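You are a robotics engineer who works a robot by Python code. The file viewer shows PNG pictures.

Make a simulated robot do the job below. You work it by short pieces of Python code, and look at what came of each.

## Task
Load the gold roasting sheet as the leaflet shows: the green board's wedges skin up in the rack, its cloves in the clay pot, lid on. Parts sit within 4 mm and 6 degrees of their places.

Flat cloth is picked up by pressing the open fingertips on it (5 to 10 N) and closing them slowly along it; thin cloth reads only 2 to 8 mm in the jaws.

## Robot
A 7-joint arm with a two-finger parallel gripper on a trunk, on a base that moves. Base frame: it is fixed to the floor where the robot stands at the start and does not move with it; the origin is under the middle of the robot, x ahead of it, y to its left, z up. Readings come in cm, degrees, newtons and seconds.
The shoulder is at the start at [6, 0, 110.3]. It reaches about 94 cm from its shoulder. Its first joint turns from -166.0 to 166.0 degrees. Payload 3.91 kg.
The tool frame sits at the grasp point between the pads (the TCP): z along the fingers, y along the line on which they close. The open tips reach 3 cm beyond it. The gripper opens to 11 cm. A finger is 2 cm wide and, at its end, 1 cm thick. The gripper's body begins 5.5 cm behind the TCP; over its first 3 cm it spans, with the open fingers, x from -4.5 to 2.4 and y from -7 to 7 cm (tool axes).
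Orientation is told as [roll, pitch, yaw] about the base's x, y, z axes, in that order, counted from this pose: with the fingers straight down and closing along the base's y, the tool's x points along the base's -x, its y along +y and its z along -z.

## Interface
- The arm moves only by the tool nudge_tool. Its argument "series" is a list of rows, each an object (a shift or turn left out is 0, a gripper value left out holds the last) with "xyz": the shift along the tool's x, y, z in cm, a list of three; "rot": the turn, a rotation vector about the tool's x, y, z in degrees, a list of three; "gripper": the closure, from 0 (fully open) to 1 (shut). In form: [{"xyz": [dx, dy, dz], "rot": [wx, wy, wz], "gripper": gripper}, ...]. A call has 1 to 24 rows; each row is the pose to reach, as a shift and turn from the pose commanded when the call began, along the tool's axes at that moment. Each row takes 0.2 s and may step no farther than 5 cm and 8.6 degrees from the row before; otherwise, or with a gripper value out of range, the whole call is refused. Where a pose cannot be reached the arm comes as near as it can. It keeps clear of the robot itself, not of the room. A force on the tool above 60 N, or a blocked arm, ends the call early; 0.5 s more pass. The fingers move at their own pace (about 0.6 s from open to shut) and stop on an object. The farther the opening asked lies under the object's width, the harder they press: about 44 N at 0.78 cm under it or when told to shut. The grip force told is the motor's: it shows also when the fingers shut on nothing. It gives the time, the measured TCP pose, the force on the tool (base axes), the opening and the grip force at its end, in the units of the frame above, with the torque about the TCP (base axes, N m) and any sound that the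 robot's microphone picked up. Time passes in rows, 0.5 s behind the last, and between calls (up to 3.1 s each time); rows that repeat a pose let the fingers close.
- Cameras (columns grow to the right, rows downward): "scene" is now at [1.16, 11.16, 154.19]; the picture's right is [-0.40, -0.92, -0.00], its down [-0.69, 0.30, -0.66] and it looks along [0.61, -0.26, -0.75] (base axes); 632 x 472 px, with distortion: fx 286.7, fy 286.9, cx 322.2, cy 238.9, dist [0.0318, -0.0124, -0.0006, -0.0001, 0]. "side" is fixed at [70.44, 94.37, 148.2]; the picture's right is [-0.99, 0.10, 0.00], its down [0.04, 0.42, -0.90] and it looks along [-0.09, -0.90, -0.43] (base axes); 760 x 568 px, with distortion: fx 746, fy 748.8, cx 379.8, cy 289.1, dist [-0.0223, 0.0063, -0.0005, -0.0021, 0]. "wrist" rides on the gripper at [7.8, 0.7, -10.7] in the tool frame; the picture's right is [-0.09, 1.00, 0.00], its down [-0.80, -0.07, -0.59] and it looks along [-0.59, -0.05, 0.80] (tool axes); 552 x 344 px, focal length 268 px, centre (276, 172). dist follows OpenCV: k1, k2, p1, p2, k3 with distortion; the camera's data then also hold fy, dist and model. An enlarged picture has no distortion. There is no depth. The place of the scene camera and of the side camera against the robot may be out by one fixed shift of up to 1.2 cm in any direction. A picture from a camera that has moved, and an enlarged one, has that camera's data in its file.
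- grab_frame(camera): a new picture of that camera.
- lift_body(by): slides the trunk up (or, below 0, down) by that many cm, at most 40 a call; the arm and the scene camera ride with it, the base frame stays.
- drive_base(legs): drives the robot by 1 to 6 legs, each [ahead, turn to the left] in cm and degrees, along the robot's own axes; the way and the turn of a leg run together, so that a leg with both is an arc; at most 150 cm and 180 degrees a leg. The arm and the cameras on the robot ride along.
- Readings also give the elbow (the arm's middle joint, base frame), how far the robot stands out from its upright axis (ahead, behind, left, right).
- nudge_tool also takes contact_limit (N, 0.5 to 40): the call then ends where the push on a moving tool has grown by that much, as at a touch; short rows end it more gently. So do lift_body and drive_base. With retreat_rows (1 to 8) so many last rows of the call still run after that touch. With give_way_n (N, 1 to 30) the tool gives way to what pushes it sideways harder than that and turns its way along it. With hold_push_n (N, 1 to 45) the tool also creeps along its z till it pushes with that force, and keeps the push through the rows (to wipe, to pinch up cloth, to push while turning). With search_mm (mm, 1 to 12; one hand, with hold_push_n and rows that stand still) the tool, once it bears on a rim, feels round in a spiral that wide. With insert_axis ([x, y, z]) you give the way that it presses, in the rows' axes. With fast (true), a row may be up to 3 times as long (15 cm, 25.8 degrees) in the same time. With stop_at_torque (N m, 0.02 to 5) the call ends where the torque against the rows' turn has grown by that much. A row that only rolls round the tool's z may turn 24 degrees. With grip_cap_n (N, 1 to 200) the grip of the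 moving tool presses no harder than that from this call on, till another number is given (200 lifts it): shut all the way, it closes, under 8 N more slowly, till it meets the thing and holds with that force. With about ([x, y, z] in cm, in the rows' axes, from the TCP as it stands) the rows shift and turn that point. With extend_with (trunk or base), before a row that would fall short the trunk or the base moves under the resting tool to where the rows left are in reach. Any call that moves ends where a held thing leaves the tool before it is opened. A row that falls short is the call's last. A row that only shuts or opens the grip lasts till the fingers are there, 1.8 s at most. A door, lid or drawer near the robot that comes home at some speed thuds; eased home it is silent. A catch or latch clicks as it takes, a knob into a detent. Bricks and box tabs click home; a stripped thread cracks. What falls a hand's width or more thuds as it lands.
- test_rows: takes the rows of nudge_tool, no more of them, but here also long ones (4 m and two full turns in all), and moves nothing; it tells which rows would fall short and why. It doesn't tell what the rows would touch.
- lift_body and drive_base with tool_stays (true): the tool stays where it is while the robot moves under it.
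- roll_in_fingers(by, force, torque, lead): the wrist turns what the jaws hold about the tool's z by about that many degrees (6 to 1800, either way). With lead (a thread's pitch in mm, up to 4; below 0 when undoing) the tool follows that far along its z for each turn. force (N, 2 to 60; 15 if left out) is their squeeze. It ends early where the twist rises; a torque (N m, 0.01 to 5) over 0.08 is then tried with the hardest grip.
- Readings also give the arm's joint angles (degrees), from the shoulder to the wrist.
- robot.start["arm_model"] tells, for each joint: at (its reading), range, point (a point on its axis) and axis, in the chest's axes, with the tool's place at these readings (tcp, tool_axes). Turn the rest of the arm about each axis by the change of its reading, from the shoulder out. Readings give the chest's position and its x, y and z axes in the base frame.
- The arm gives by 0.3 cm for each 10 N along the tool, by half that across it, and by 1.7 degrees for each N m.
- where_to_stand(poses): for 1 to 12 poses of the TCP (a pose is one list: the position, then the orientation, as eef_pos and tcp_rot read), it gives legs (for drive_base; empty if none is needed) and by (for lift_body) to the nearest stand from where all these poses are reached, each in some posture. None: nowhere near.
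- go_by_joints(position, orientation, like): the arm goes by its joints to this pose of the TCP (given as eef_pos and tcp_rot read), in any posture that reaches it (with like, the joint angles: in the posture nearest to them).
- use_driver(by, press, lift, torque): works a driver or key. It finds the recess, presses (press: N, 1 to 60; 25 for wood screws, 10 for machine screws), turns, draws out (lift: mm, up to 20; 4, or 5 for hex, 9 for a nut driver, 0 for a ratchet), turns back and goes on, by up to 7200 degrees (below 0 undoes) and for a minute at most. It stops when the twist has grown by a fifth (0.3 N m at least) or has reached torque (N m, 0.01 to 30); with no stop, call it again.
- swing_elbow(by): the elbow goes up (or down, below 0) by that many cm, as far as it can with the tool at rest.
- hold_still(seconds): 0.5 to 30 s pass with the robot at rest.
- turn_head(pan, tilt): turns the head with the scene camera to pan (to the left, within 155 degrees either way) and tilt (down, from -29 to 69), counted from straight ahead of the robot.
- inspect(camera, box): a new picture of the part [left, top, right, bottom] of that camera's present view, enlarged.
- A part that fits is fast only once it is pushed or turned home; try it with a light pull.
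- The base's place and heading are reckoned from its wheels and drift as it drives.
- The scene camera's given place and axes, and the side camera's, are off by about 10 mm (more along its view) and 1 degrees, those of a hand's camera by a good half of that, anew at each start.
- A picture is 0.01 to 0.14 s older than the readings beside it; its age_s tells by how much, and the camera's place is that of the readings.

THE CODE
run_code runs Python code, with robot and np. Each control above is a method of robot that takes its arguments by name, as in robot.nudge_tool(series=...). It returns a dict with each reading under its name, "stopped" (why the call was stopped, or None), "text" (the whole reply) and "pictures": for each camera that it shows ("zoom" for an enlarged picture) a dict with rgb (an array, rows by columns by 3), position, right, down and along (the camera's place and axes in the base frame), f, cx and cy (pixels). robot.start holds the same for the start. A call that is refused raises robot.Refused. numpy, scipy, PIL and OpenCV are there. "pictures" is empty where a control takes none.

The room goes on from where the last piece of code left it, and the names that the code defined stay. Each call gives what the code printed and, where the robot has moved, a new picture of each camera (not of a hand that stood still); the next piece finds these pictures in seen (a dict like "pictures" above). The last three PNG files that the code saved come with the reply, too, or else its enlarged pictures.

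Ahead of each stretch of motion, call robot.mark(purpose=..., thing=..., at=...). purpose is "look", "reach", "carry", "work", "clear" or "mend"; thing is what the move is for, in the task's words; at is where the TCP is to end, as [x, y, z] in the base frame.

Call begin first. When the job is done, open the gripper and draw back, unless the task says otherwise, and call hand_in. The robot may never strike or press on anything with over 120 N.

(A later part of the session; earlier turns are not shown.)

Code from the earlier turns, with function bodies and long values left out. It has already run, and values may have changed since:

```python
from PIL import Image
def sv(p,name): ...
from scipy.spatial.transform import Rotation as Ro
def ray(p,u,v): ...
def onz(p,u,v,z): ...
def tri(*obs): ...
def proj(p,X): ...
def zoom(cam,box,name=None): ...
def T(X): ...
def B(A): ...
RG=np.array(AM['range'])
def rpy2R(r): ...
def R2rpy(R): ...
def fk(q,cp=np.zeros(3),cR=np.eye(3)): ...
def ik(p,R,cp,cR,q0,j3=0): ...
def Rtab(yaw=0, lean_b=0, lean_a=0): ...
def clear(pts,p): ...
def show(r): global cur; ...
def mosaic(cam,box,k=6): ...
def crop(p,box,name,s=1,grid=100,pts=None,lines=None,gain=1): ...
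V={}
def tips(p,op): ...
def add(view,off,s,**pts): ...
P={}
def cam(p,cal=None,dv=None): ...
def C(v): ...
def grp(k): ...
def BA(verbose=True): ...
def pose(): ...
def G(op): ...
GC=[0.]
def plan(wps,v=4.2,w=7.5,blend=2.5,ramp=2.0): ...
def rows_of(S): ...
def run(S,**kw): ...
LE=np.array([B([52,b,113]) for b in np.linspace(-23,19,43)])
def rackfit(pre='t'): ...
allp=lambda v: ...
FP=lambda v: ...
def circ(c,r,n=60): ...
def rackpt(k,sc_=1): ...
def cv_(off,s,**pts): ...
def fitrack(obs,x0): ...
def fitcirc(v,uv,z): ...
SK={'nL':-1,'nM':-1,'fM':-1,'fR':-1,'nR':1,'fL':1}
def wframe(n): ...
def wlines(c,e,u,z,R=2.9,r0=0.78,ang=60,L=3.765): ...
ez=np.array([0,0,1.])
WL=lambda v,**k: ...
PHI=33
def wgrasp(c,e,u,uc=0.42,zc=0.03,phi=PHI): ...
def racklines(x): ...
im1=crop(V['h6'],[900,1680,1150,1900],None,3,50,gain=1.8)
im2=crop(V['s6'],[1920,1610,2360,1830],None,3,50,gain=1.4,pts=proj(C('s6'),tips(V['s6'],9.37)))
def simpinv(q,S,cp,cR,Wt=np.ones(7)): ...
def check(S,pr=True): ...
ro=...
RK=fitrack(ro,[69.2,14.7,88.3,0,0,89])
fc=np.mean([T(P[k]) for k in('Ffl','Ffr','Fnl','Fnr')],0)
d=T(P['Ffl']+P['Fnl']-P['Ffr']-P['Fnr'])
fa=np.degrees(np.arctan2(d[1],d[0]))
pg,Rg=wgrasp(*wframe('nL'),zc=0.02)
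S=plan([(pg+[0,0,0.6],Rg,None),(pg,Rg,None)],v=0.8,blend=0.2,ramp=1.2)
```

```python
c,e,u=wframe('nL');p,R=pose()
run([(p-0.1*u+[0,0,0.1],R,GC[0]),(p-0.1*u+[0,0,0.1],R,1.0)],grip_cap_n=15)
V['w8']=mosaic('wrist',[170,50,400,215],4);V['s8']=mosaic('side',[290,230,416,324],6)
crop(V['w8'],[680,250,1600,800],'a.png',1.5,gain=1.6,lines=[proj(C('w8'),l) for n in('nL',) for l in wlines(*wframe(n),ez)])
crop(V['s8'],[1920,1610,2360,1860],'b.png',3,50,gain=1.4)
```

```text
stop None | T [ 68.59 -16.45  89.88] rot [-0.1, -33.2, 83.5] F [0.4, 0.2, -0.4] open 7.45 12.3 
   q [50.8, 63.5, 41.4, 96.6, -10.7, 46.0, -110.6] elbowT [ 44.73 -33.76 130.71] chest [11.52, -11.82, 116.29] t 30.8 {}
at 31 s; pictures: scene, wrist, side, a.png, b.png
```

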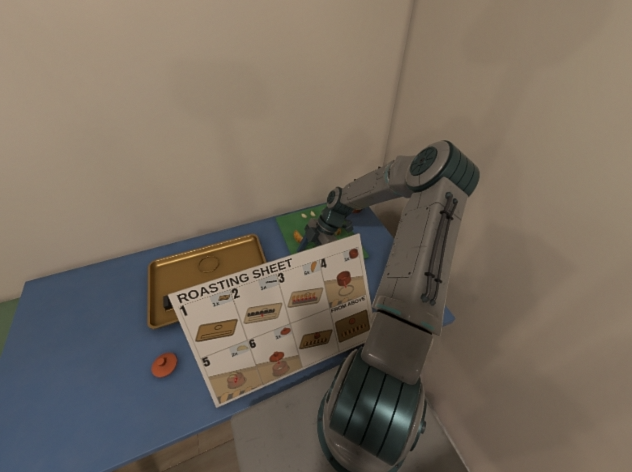

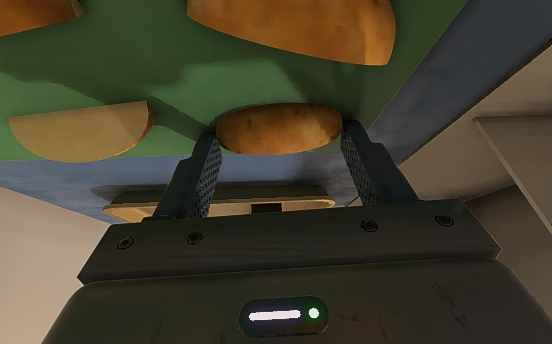

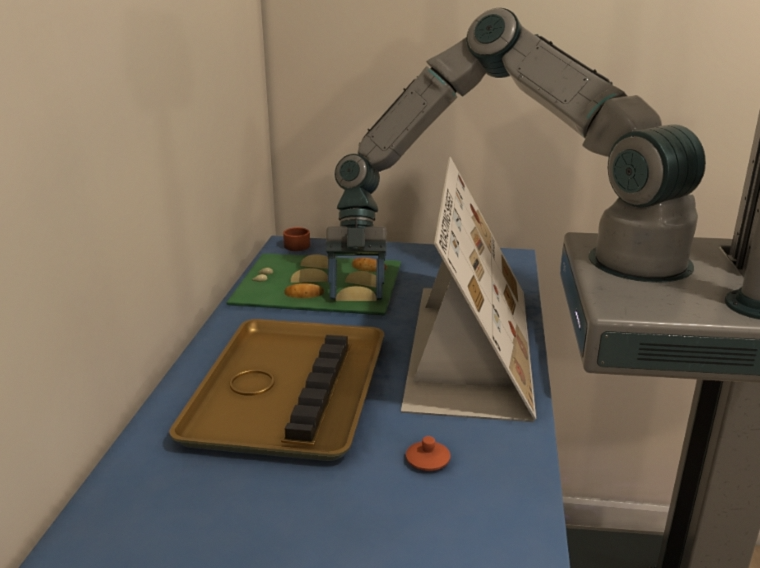

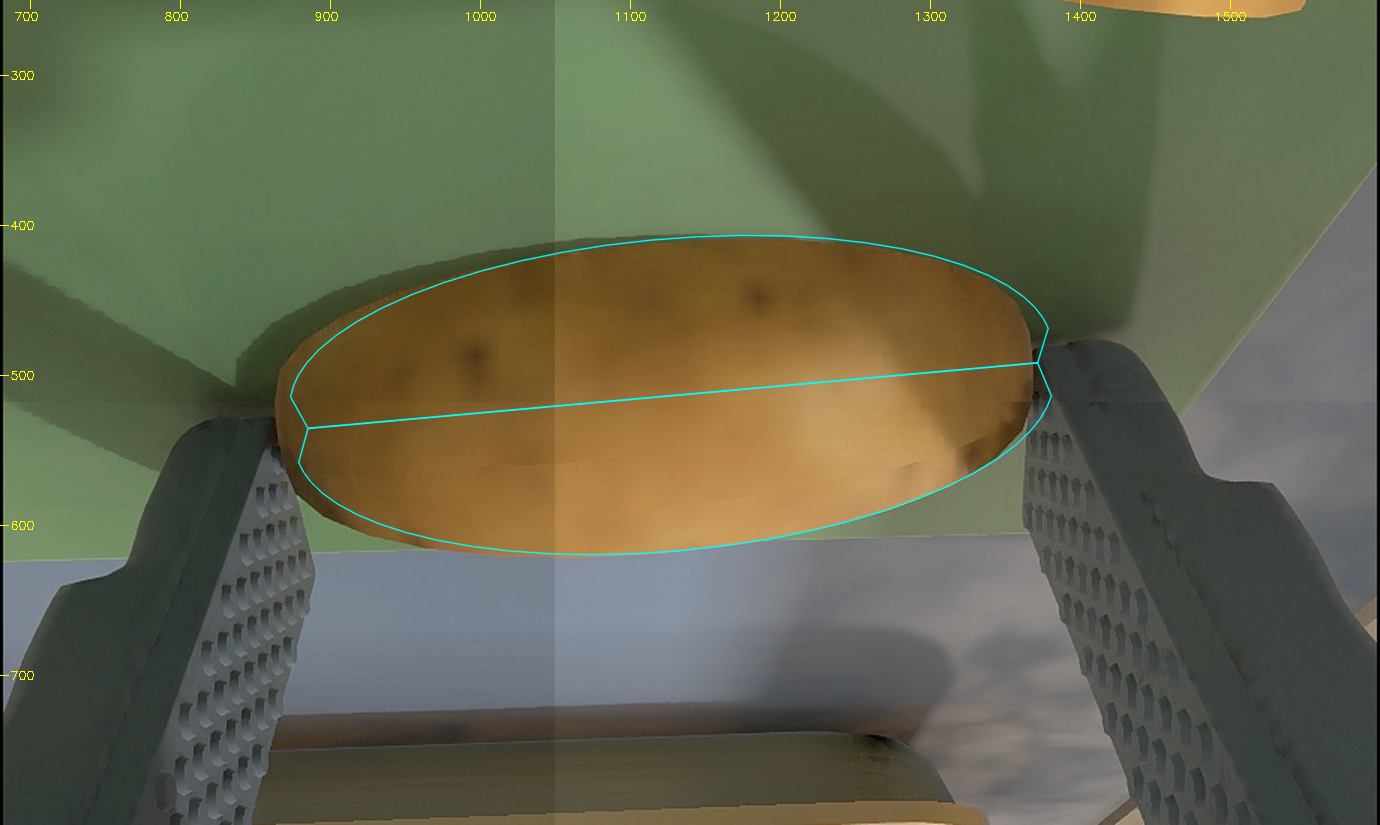

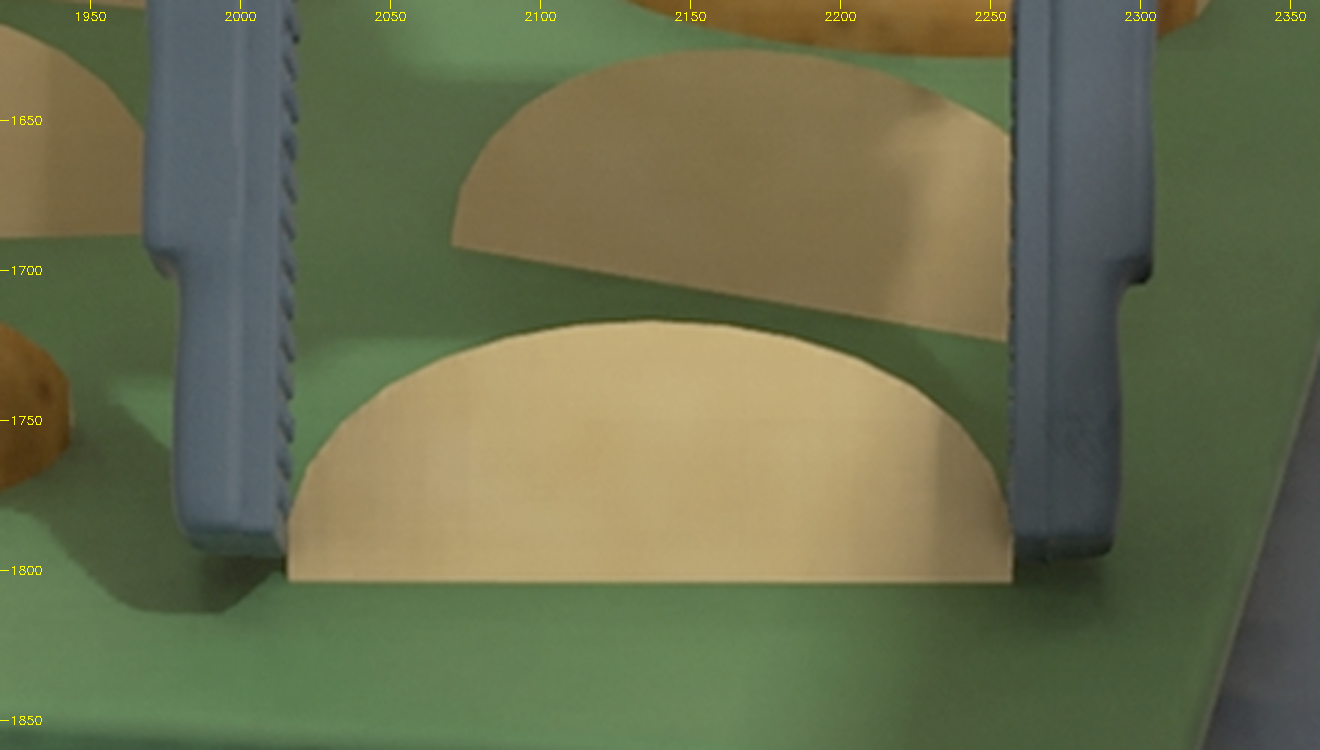

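```python
KF={'p':None}
def meas(): return np.array(cur['eef_pos'],float),rpy2R(cur['tcp_rot'])
def kf_reset(): p,R=meas(); KF.update(p=p,R=R,C=np.diag([.1**2]*3+[np.radians(.25)**2]*3))
def pose(): return KF['p'].copy(),KF['R'].copy()
def skew(v): return np.array([[0,-v[2],v[1]],[v[2],0,-v[0]],[-v[1],v[0],0]])
def run(S,**kw):
    r=robot.nudge_tool(series=rows_of(S),**kw); GC[0]=S[-1][2]; show(r)
    if r['stopped']: kf_reset(); return r
    F=np.eye(6);F[:3,3:]=-skew(S[-1][0]-KF['p']);Cv=F@KF['C']@F.T+np.diag([.025**2]*3+[np.radians(.04)**2]*3)
    p,R=S[-1][:2];pm,Rm=meas();y=np.r_[pm-p,Ro.from_matrix(Rm@R.T).as_rotvec()]
    k=1 if np.linalg.norm(r['wrist_force'])<2 else 4
    K=Cv@np.linalg.inv(Cv+k**2*np.diag([.08**2]*3+[np.radians(.2)**2]*3));d=K@y
    KF.update(p=p+d[:3],R=Ro.from_rotvec(d[3:]).as_matrix()@R,C=(np.eye(6)-K)@Cv)
    print('   meas-aim',T(y[:3]),np.degrees(T(y[3:])))
    return r
kf_reset(); KF['p']+=B([0.06,0.02,0])
def slot(i):
    R=Ro.from_euler('z',RK[5],degrees=True).as_matrix()
    return B(RK[:3]+R@np.array([(i-3.5)*4.43,0,-1.6])),B(R@np.array([0,-1.,0]))
def held(n):
    c,e,u=wframe(n);p,R=pose();ct=R.T@(c+[0,0,0.08]-p);ct[1]=0;return dict(n=n,ct=ct,ut=R.T@u,zt=R.T@ez)
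def wplace(H,i,dz=0):
    c,e=slot(i);u=np.cross(ez,e)*SK[H['n']];f=np.radians(PHI-60)
    tz=-(np.sin(f)*u+np.cos(f)*ez);ty=-e;R=np.array([np.cross(ty,tz),ty,tz]).T
    return c+[0,0,dz]-R@H['ct'],R
def heldlines(H,p,R): return wlines(p+R@H['ct'],-R[:,1],R@H['ut'],R@H['zt'])
H=held('nL');print(H)
def carry(H,i,hov=1.3):
    p,R=pose();pp,Rp=wplace(H,i)
    S=plan([(p+[0,0,6.5],R,None),(pp+[0,0,7],Rp,None),(pp+[0,0,hov],None,None)],v=4,w=7,blend=2.2)
    if check(S):
        robot.mark(purpose='carry',thing='wedge',at=list(pp)); run(S)
def lookslot(H,i,tag):
    c,e=slot(i);uv=proj(C('s6'),c)[0];k=uv/6
    V['s'+tag]=mosaic('side',[k[0]-63,k[1]-60,k[0]+63,k[1]+34],6);V['w'+tag]=mosaic('wrist',[160,0,410,215],4)
    L=heldlines(H,*pose())
    crop(V['s'+tag],[uv[0]-230,uv[1]-230,uv[0]+230,uv[1]+90],'a.png',2.6,50,gain=1.5,lines=[proj(C('s'+tag),l) for l in L])
    crop(V['w'+tag],[680,100,1600,850],'b.png',1.3,gain=1.6,lines=[proj(C('w'+tag),l) for l in L+racklines(RK)[max(0,i-2):i+2]])
carry(H,1); lookslot(H,1,'9')
```

```text
{'n': 'nL', 'ct': array([0.7 , 0.  , 3.28]), 'ut': array([ 0.84, -0.  , -0.55]), 'zt': array([-0.55, -0.  , -0.84])}
14 rows; arm clear 11.3 hand clear 10.9 min b -33.7 lim 40.0 q end [-20.  53.   6.  95. -37.  52. -35.] | every row is in reach
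stop None | T [69.09  5.73 90.63] rot [-0.1, 26.8, 75.5] F [0.5, -0.7, 0.0] open 7.45 11.8 
   q [-20.2, 52.8, 5.8, 94.7, -37.4, 51.9, -35.3] elbowT [ 50.22   3.74 136.32] chest [11.51, -11.8, 116.29] t 34.1 {}
   meas-aim [-0.    0.07 -0.06] [ 0.2  -0.09 -0.09]
at 34 s; pictures: scene, wrist, side, a.png, b.png
```

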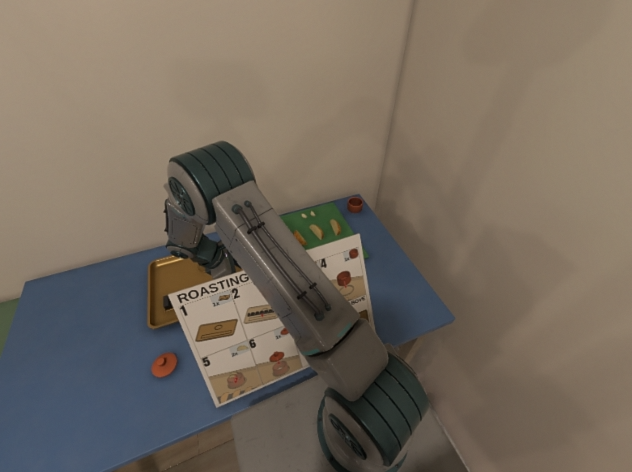

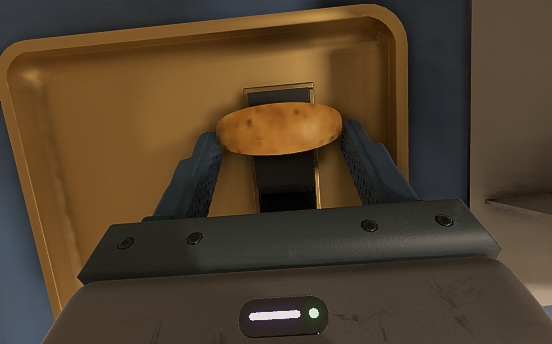

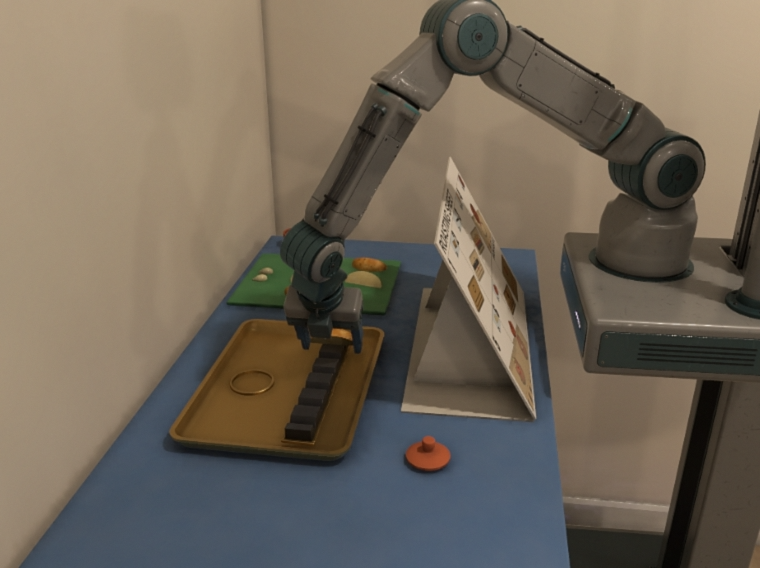

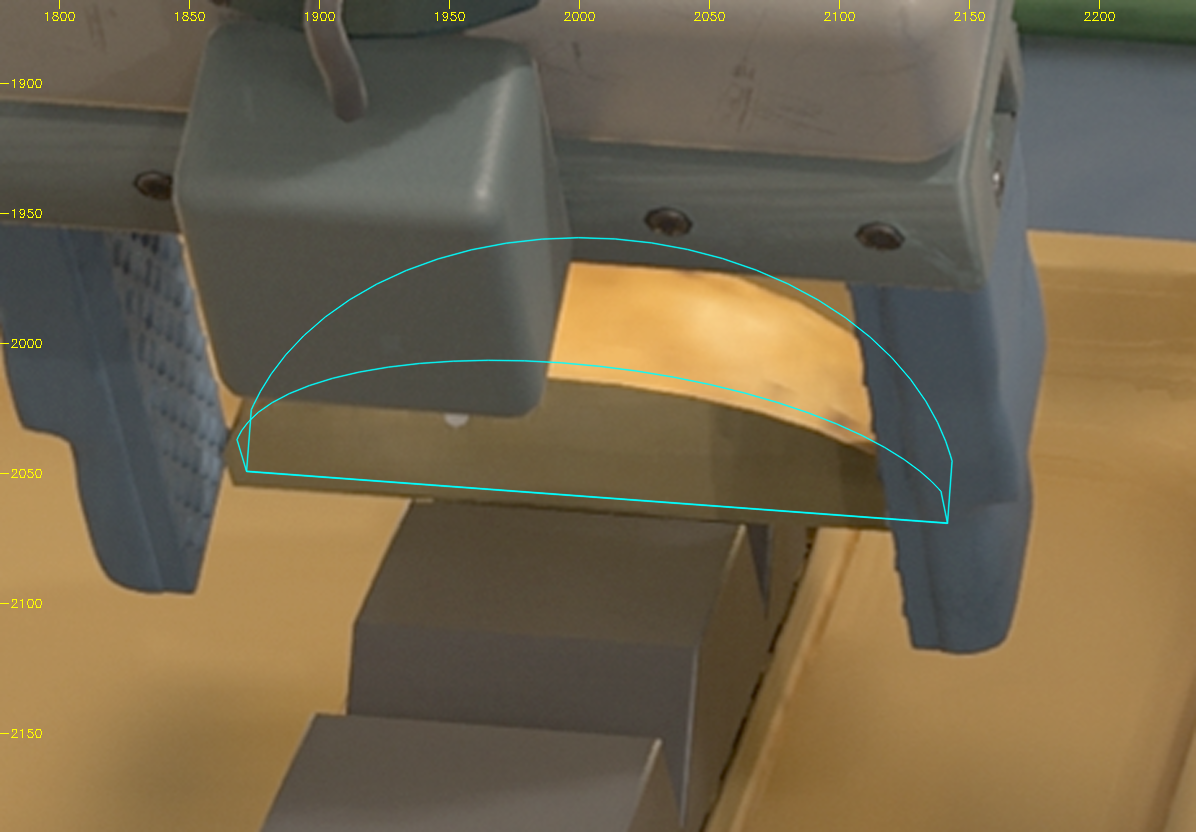

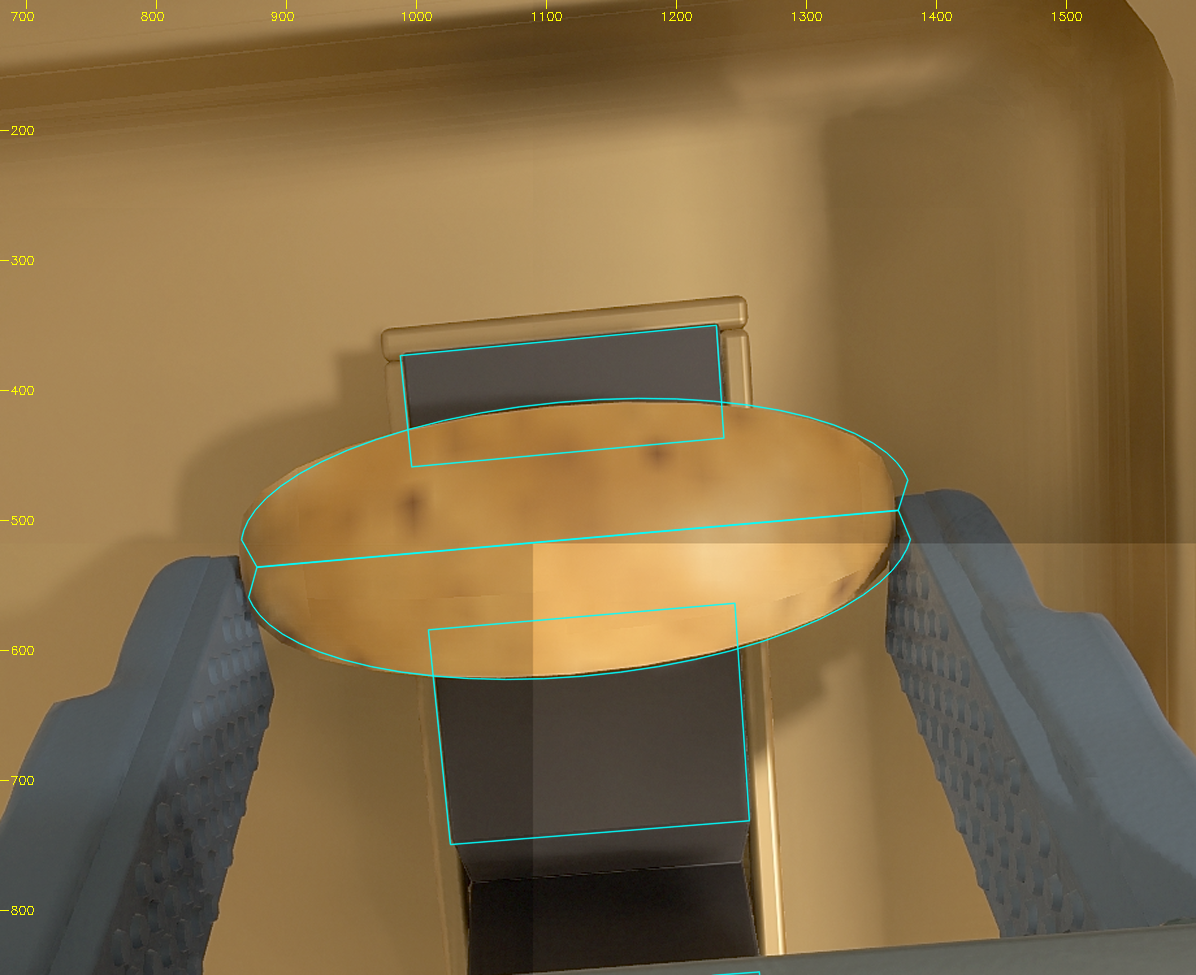

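```python
def seat(H,i,da=-0.1,db=0,dz=0.28):
    pp,Rp=wplace(H,i,dz);pp=pp+B([da,db,0])
    return run(plan([(pp+[0,0,0.4],Rp,None),(pp,Rp,None)],v=0.45,blend=0.1,ramp=1),contact_limit=3)
seat(H,1); lookslot(H,1,'9')
```

```text
stop None | T [69.22  5.59 89.64] rot [0.1, 27.3, 75.5] F [0.0, -0.1, -0.3] open 7.45 12.2 
   q [-20.6, 54.2, 5.5, 94.2, -37.7, 51.7, -34.9] elbowT [ 50.3    3.98 135.49] chest [11.53, -11.79, 116.29] t 35.3 {}
   meas-aim [ 0.23 -0.07 -0.03] [-0.3   0.09 -0.18]
at 35 s; pictures: scene, wrist, side, a.png, b.png
```

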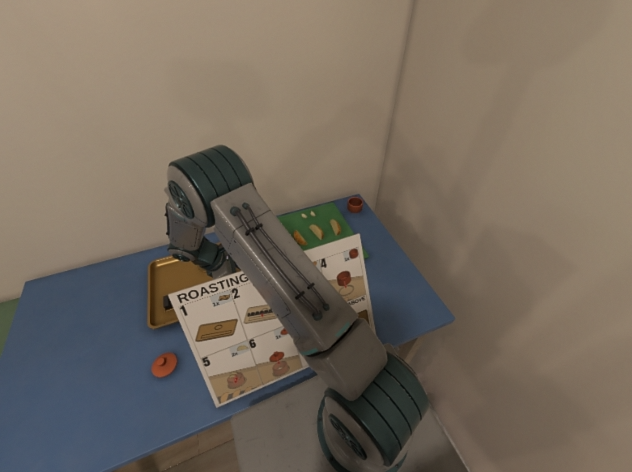

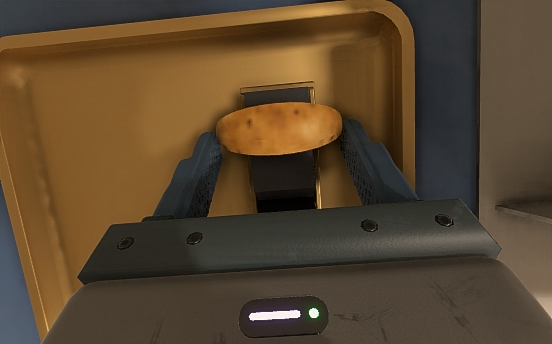

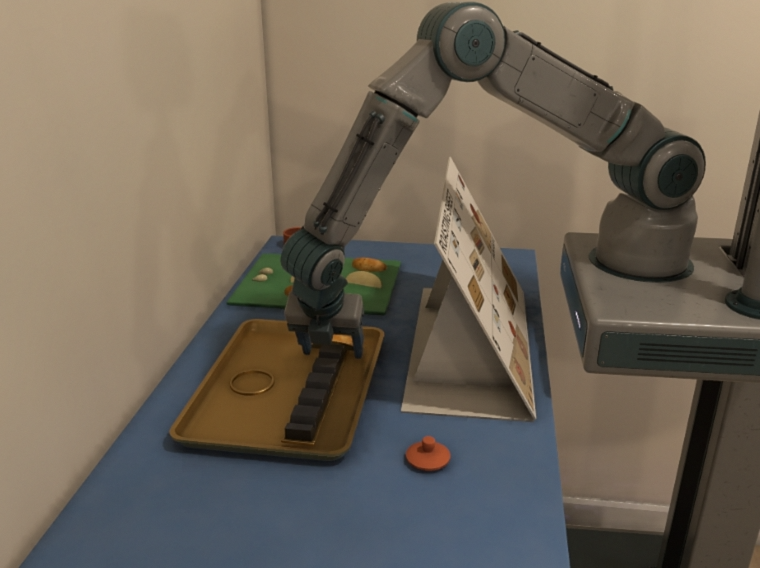

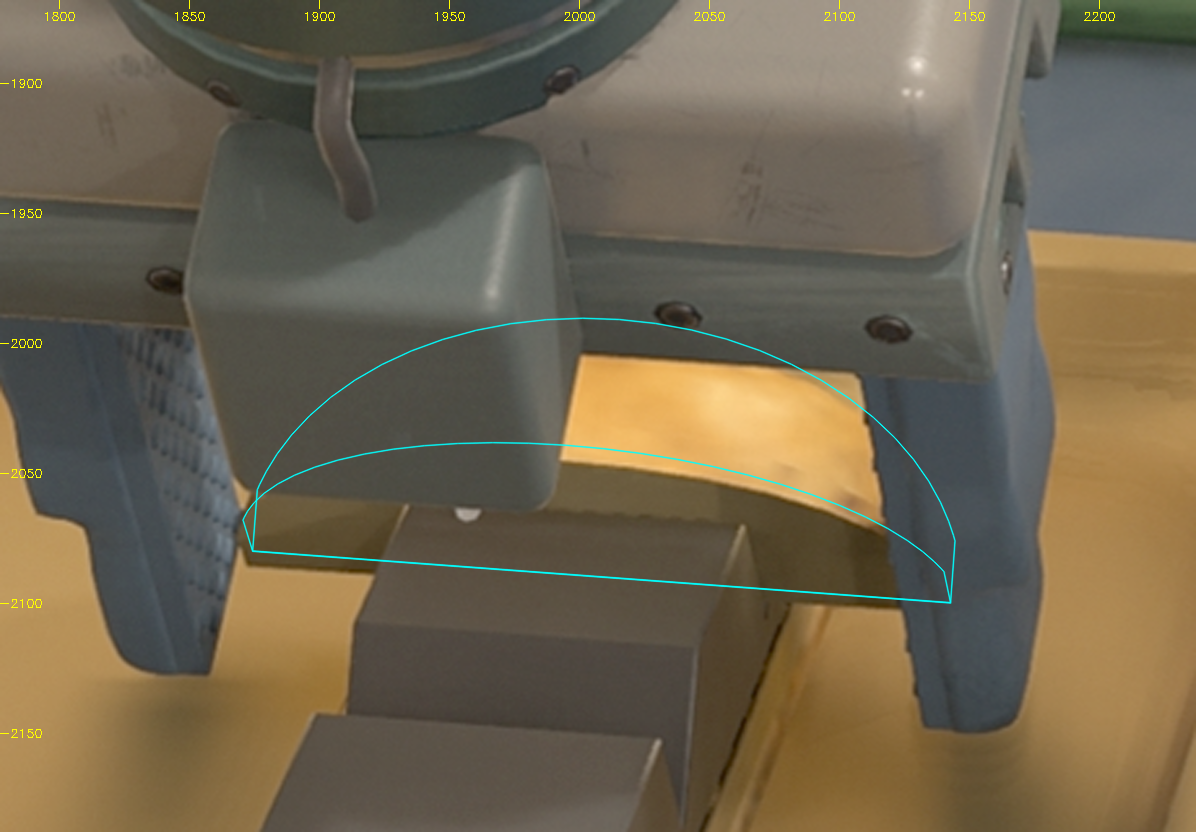

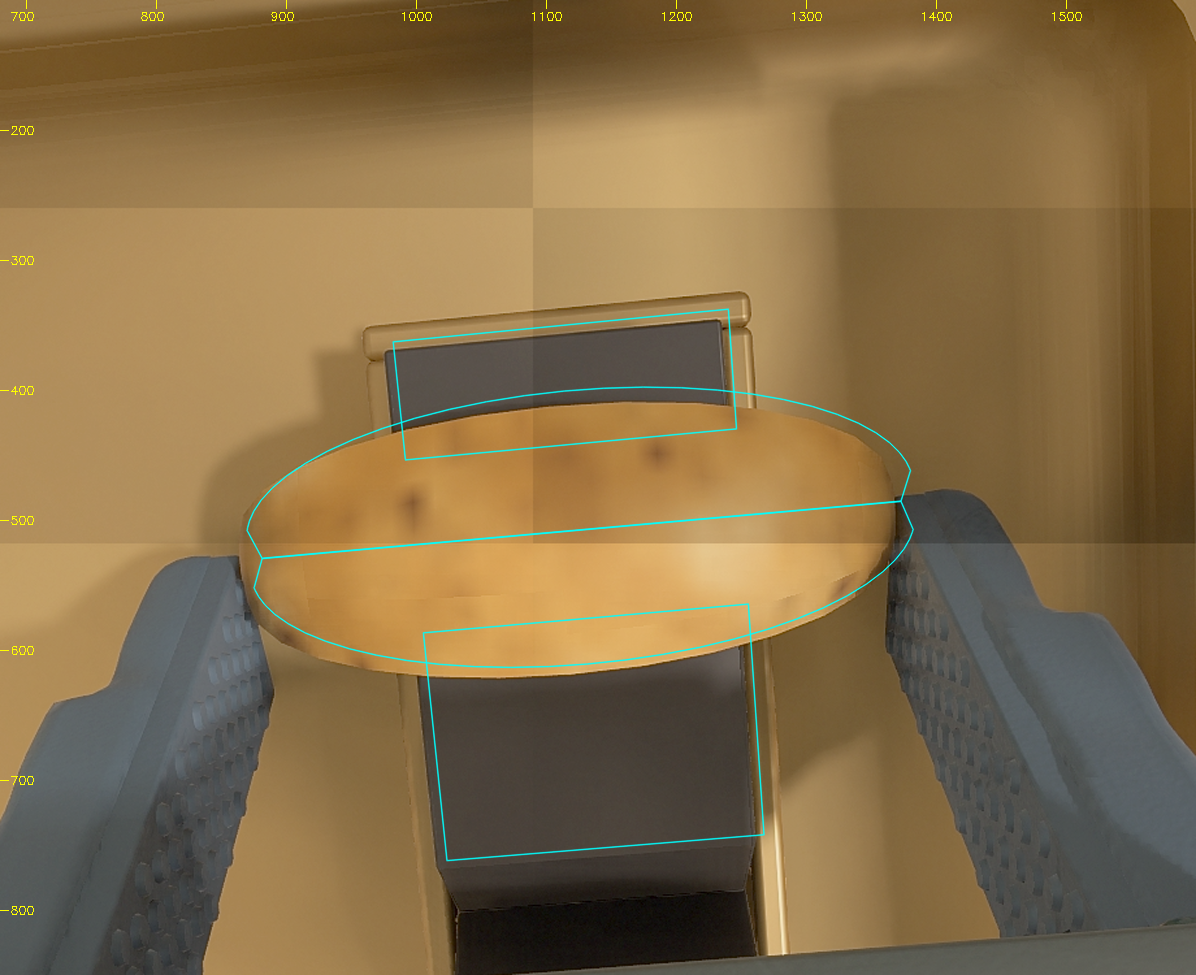

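```python
def release_and_reach(n,hov=1.2,op=9.3):
    p,R=pose(); pg,Rg=wgrasp(*wframe(n),uc=0.4,zc=0.15)
    robot.mark(purpose='clear',thing='wedge',at=list(p+[0,0,3.2]))
    GC[0]=G(op)
    run([(p,R,G(op))]+plan([(p+[0,0,3.2],R,None)],v=3,ramp=1))
    p,R=pose()
    S=plan([(p+B([0,-1,3.8]),R,None),(pg+B([0,1.5,7]),Rg,None),(pg+[0,0,hov],None,None)],blend=2.5)
    if check(S):
        robot.mark(purpose='reach',thing='wedge',at=list(pg)); run(S)
def seatlines(i):
    c,e=slot(i);u=np.cross(ez,e);return wlines(c,e,u*.5+ez*.866,-u*.866+ez*.5)
def fingerlines(op=None):
    p,R=pose();op=op or cur['opening']
    return [np.array([p+R@np.array([x,y,z]) for x,z in((1,0),(1,3),(-1,3),(-1,0))]) for y in(-op/2,op/2)]
def lookwedge(n,tag,slots=()):
    c,e,u=wframe(n);uv=proj(C('s6'),c)[0];k=uv/6
    V['s'+tag]=mosaic('side',[k[0]-63,k[1]-60,k[0]+63,k[1]+34],6);V['w'+tag]=mosaic('wrist',[160,30,410,190],4)
    L=wlines(c,e,u,ez)
    crop(V['s'+tag],[uv[0]-220,uv[1]-190,uv[0]+220,uv[1]+70],'a.png',2.4,50,gain=1.5,lines=[proj(C('s'+tag),l) for l in L+fingerlines()])
    crop(V['w'+tag],[680,150,1600,750],'b.png',1.1,gain=1.6,lines=[proj(C('w'+tag),l) for l in L+fingerlines()])
    if slots:
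        V['sr']=mosaic('side',[255,318,381,460],6)
        crop(V['sr'],[1560,1930,2220,2700],'c.png',1.4,50,gain=1.4,lines=[proj(C('sr'),l) for i in slots for l in seatlines(i)])
release_and_reach('nM'); lookwedge('nM','10',[1])
```

```text
stop None | T [69.12  5.69 92.76] rot [0.1, 27.3, 75.6] F [0.2, -0.2, 1.1] open 9.3 0.1 
   q [-20.0, 50.4, 6.3, 95.1, -36.7, 54.1, -36.5] elbowT [ 49.5    3.32 137.59] chest [11.53, -11.79, 116.29] t 36.7 {}
   meas-aim [ 0.02  0.06 -0.09] [-0.19  0.06  0.02]
13 rows; arm clear 12.4 hand clear 10.1 min b -37.8 lim 36.0 q end [  60.   61.   41.  100.   -6.   39. -103.] | every row is in reach
stop None | T [ 68.38 -23.47  91.09] rot [0.2, -33.1, 62.0] F [0.2, 1.0, 0.2] open 9.3 0.1 
   q [60.0, 60.8, 41.3, 99.8, -6.0, 38.7, -102.7] elbowT [ 40.07 -36.64 132.23] chest [11.52, -11.84, 116.29] t 39.7 {}
   meas-aim [ 0.19 -0.05  0.01] [0.14 0.14 0.02]
at 40 s; pictures: scene, wrist, side, a.png, b.png, c.png
```

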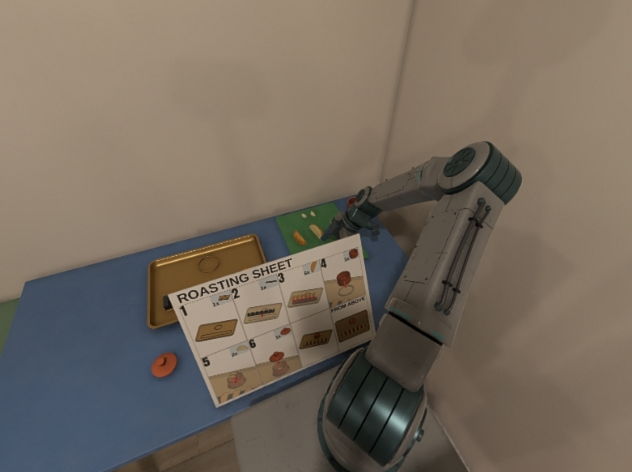

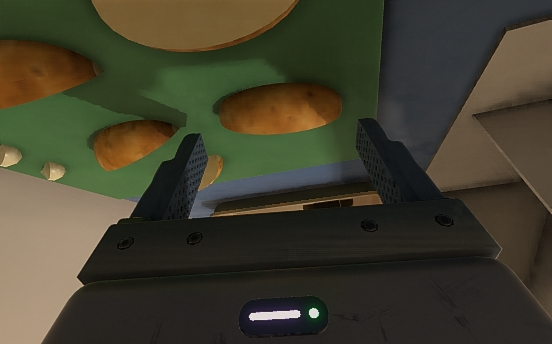

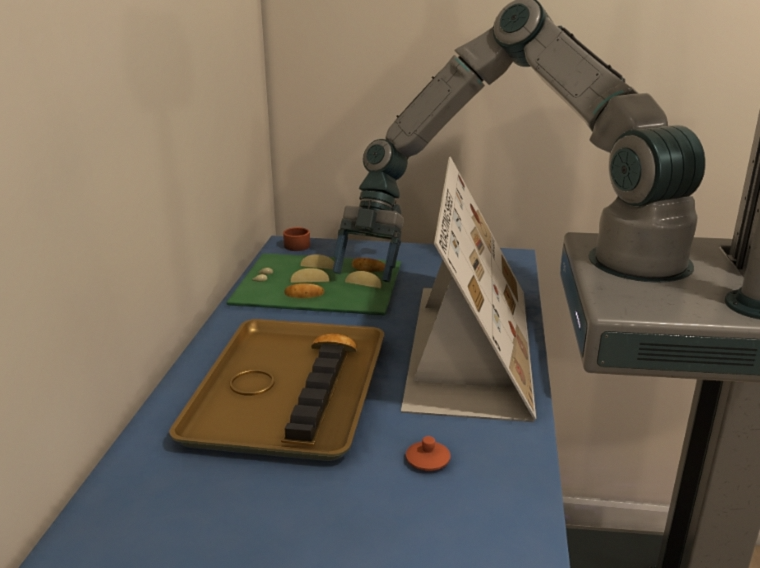

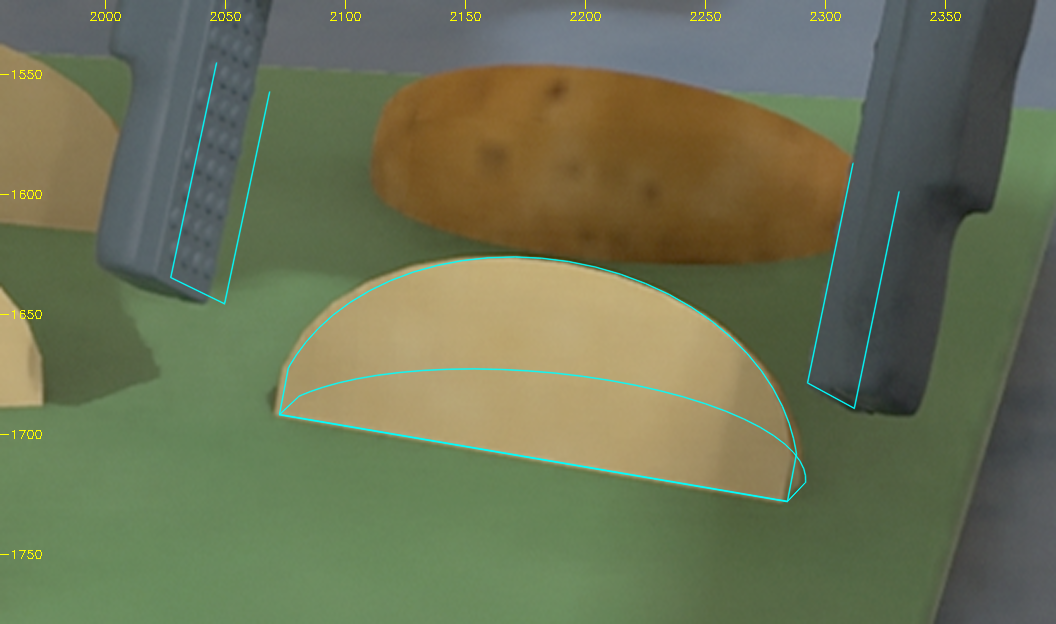

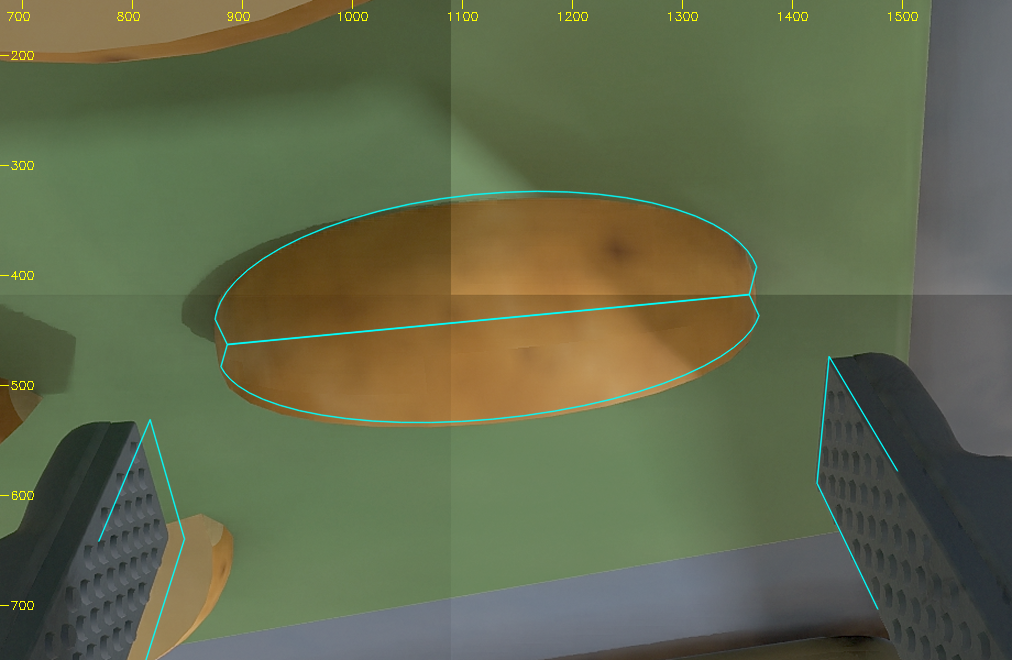

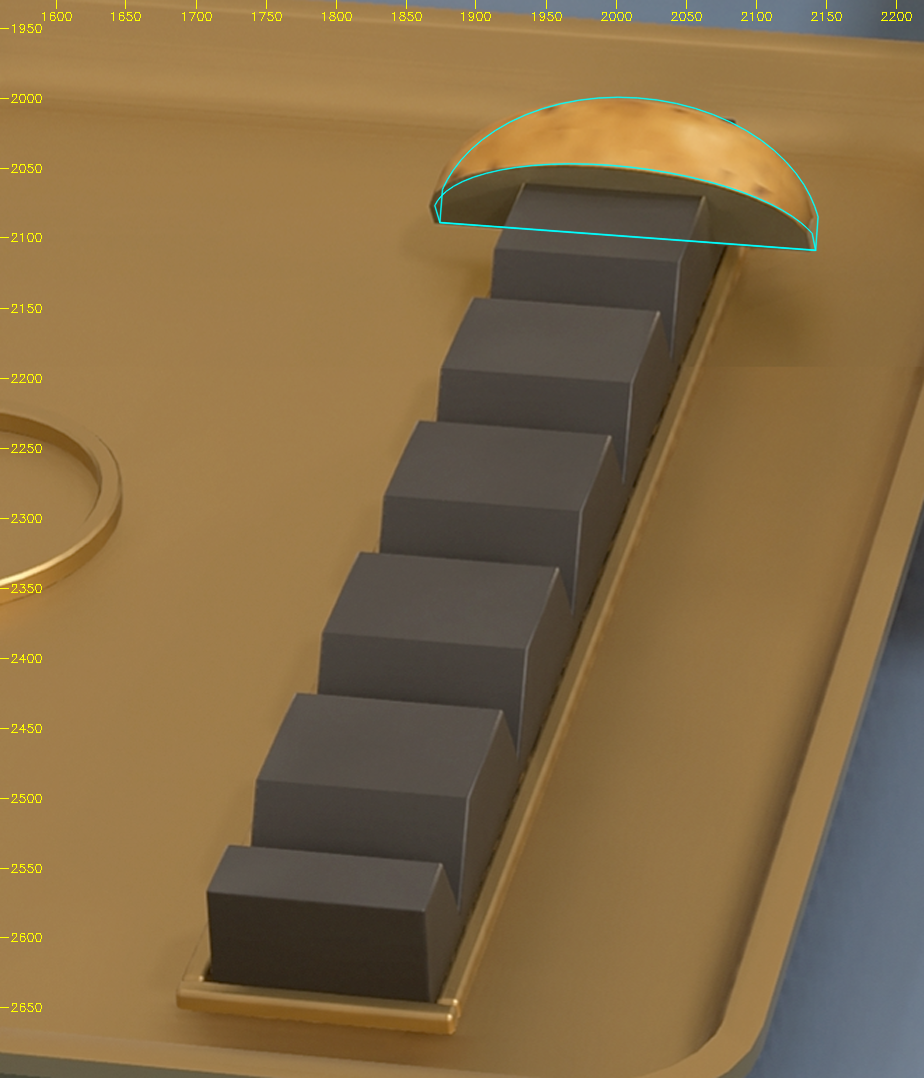

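```python
def grip(n,d=(0,0,0)):
    pg,Rg=wgrasp(*wframe(n),uc=0.4,zc=0.15);pg=pg+B(d)
    S=plan([(pg,Rg,None)],v=0.7,ramp=1.2);S+=[(pg,Rg,1.0)]
    r=run(S,grip_cap_n=15)
    return r['stopped'] is None and 7.2<r['opening']<7.7 and np.linalg.norm(r['wrist_force'])<8
if grip('nM'):
    H=held('nM');print(H['ct']);carry(H,2);lookslot(H,2,'11')
```

```text
stop None | T [ 68.1  -23.55  89.88] rot [0.1, -33.1, 62.0] F [0.1, 0.5, 0.1] open 7.4 13.1 
   q [59.9, 62.0, 40.7, 99.6, -6.5, 37.7, -103.0] elbowT [ 40.36 -36.93 131.86] chest [11.51, -11.81, 116.29] t 42.5 {}
   meas-aim [-0.1  -0.13 -0.  ] [ 0.12  0.06 -0.03]
[0.67 0.   3.3 ]
14 rows; arm clear 11.4 hand clear 10.3 min b -38.0 lim 36.0 q end [-25.  55.   6.  90. -34.  56. -35.] | every row is in reach
stop None | T [69.1  10.06 90.72] rot [-0.1, 26.9, 75.4] F [0.0, 0.6, -0.9] open 7.4 12.7 
   q [-24.3, 54.6, 5.8, 90.0, -34.4, 55.3, -34.9] elbowT [ 50.05   5.88 135.29] chest [11.52, -11.81, 116.29] t 45.7 {}
   meas-aim [-0.04 -0.    0.01] [ 0.1  -0.09 -0.19]
at 46 s; pictures: scene, wrist, side, a.png, b.png
```

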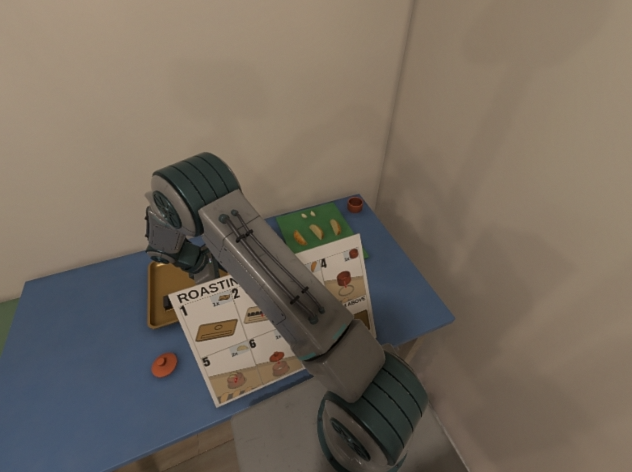

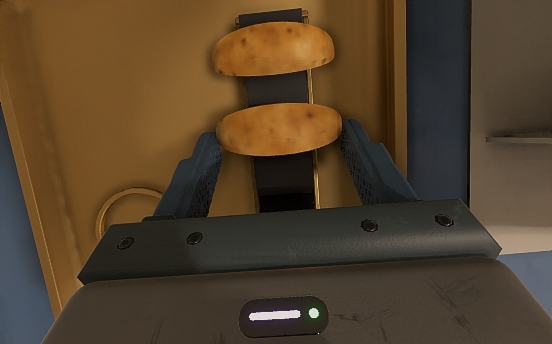

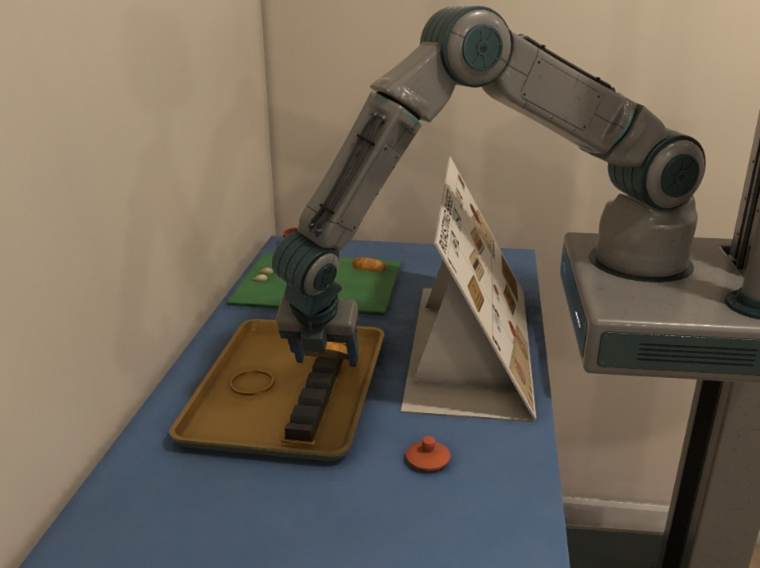

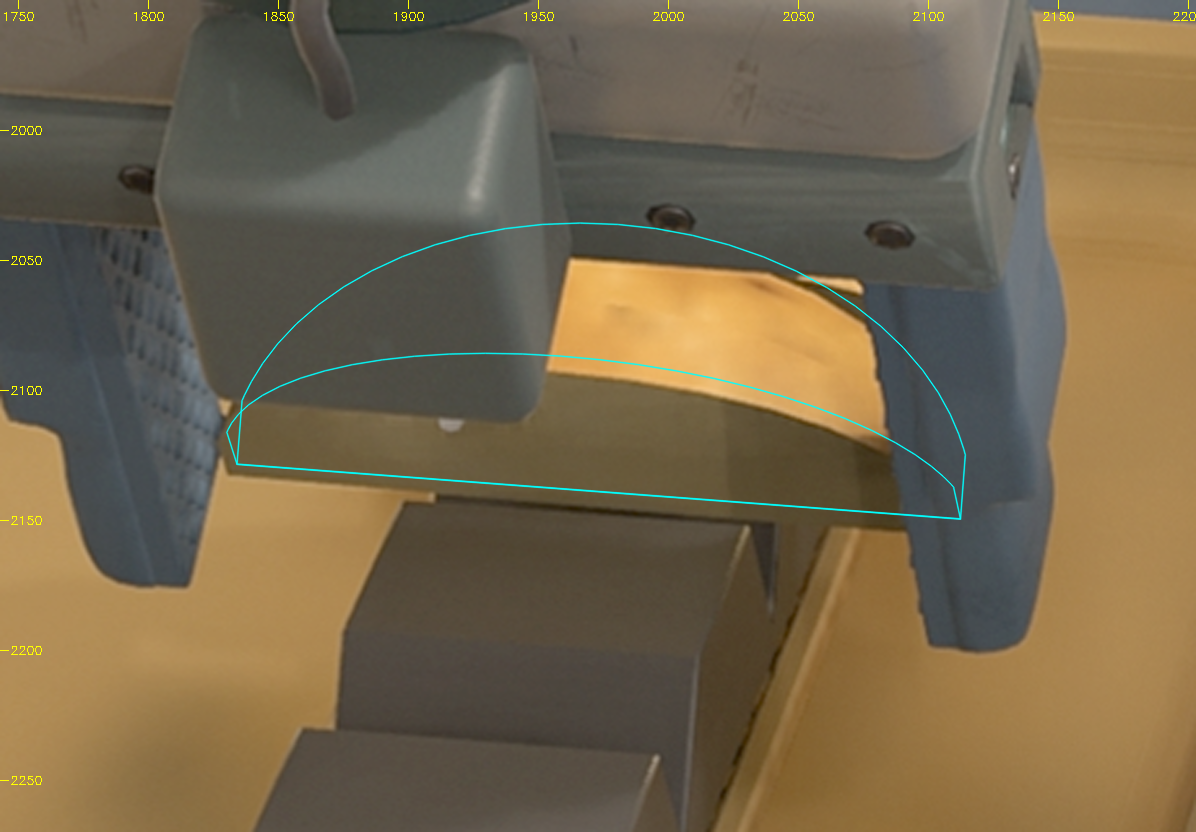

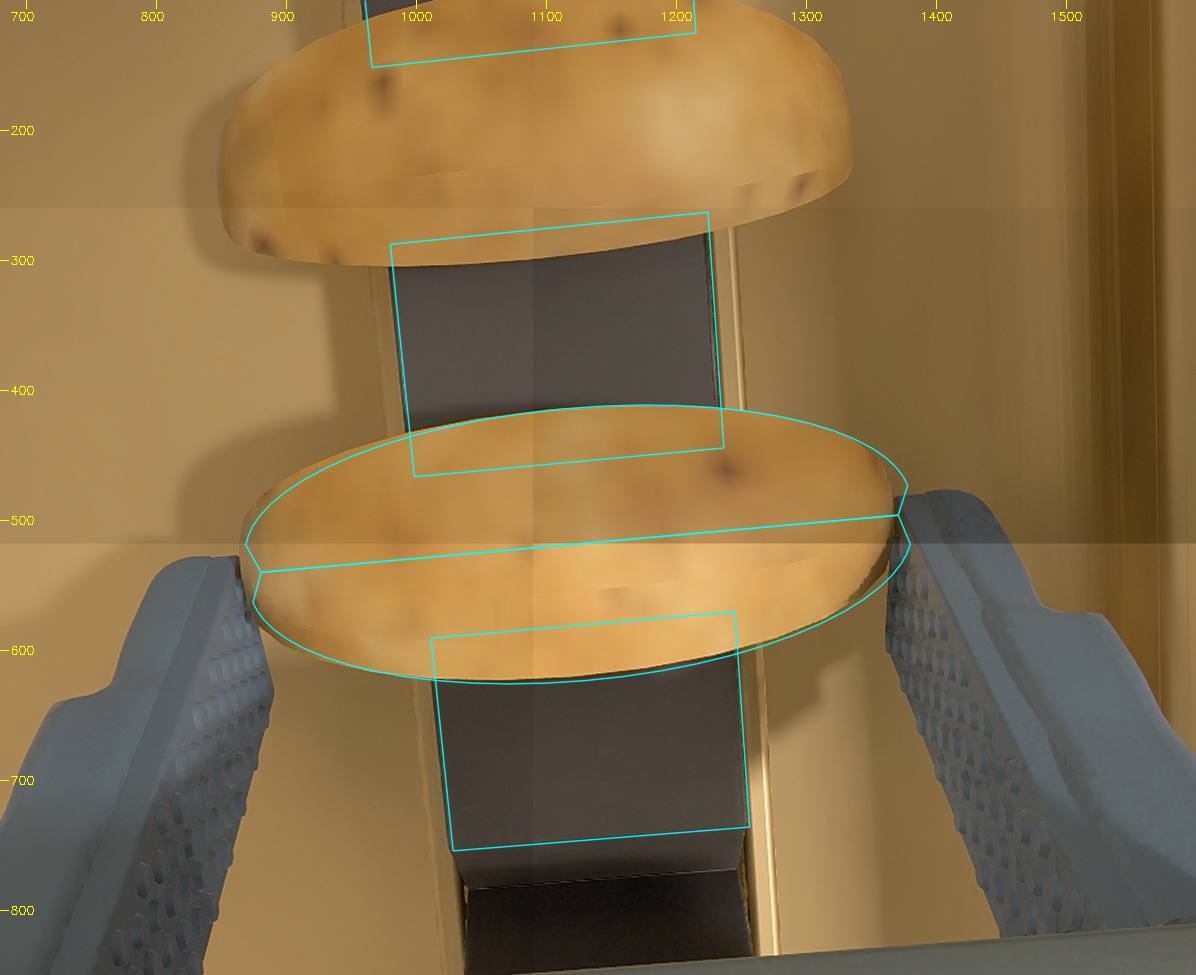

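```python
r=seat(H,2)
if r['stopped'] is None:
    release_and_reach('fM'); lookwedge('fM','12',[1,2])
```

```text
stop None | T [69.05 10.01 89.68] rot [0.2, 27.2, 75.4] F [0.5, 0.6, 0.2] open 7.4 12.9 
   q [-24.7, 55.9, 5.6, 89.5, -34.6, 55.0, -34.4] elbowT [ 50.1    6.38 134.49] chest [11.52, -11.78, 116.29] t 46.8 {}
   meas-aim [ 0.01 -0.06 -0.01] [-0.2   0.18 -0.33]
stop None | T [68.98  9.98 92.77] rot [0.1, 27.2, 75.4] F [0.4, 0.6, 0.1] open 9.33 0.0 
   q [-24.3, 52.4, 6.2, 90.3, -33.8, 57.5, -35.8] elbowT [ 49.01   5.63 136.28] chest [11.51, -11.8, 116.29] t 48.2 {}
   meas-aim [-0.08 -0.07 -0.12] [-0.16  0.06 -0.23]
13 rows; arm clear 12.2 hand clear 12.0 min b -34.5 lim 43.0 q end [  41.   74.   37.   59.   -8.   71. -119.] | every row is in reach
stop None | T [ 79.36 -23.4   91.  ] rot [-0.1, -33.1, 88.0] F [0.5, -0.2, -0.2] open 9.33 0.0 
   q [40.5, 73.6, 36.6, 59.4, -8.1, 70.9, -118.9] elbowT [ 50.39 -30.37 124.12] chest [11.52, -11.81, 116.29] t 51.2 {}
   meas-aim [ 0.06  0.12 -0.08] [ 0.11 -0.06  0.22]
at 51 s; pictures: scene, wrist, side, a.png, b.png, c.png
```

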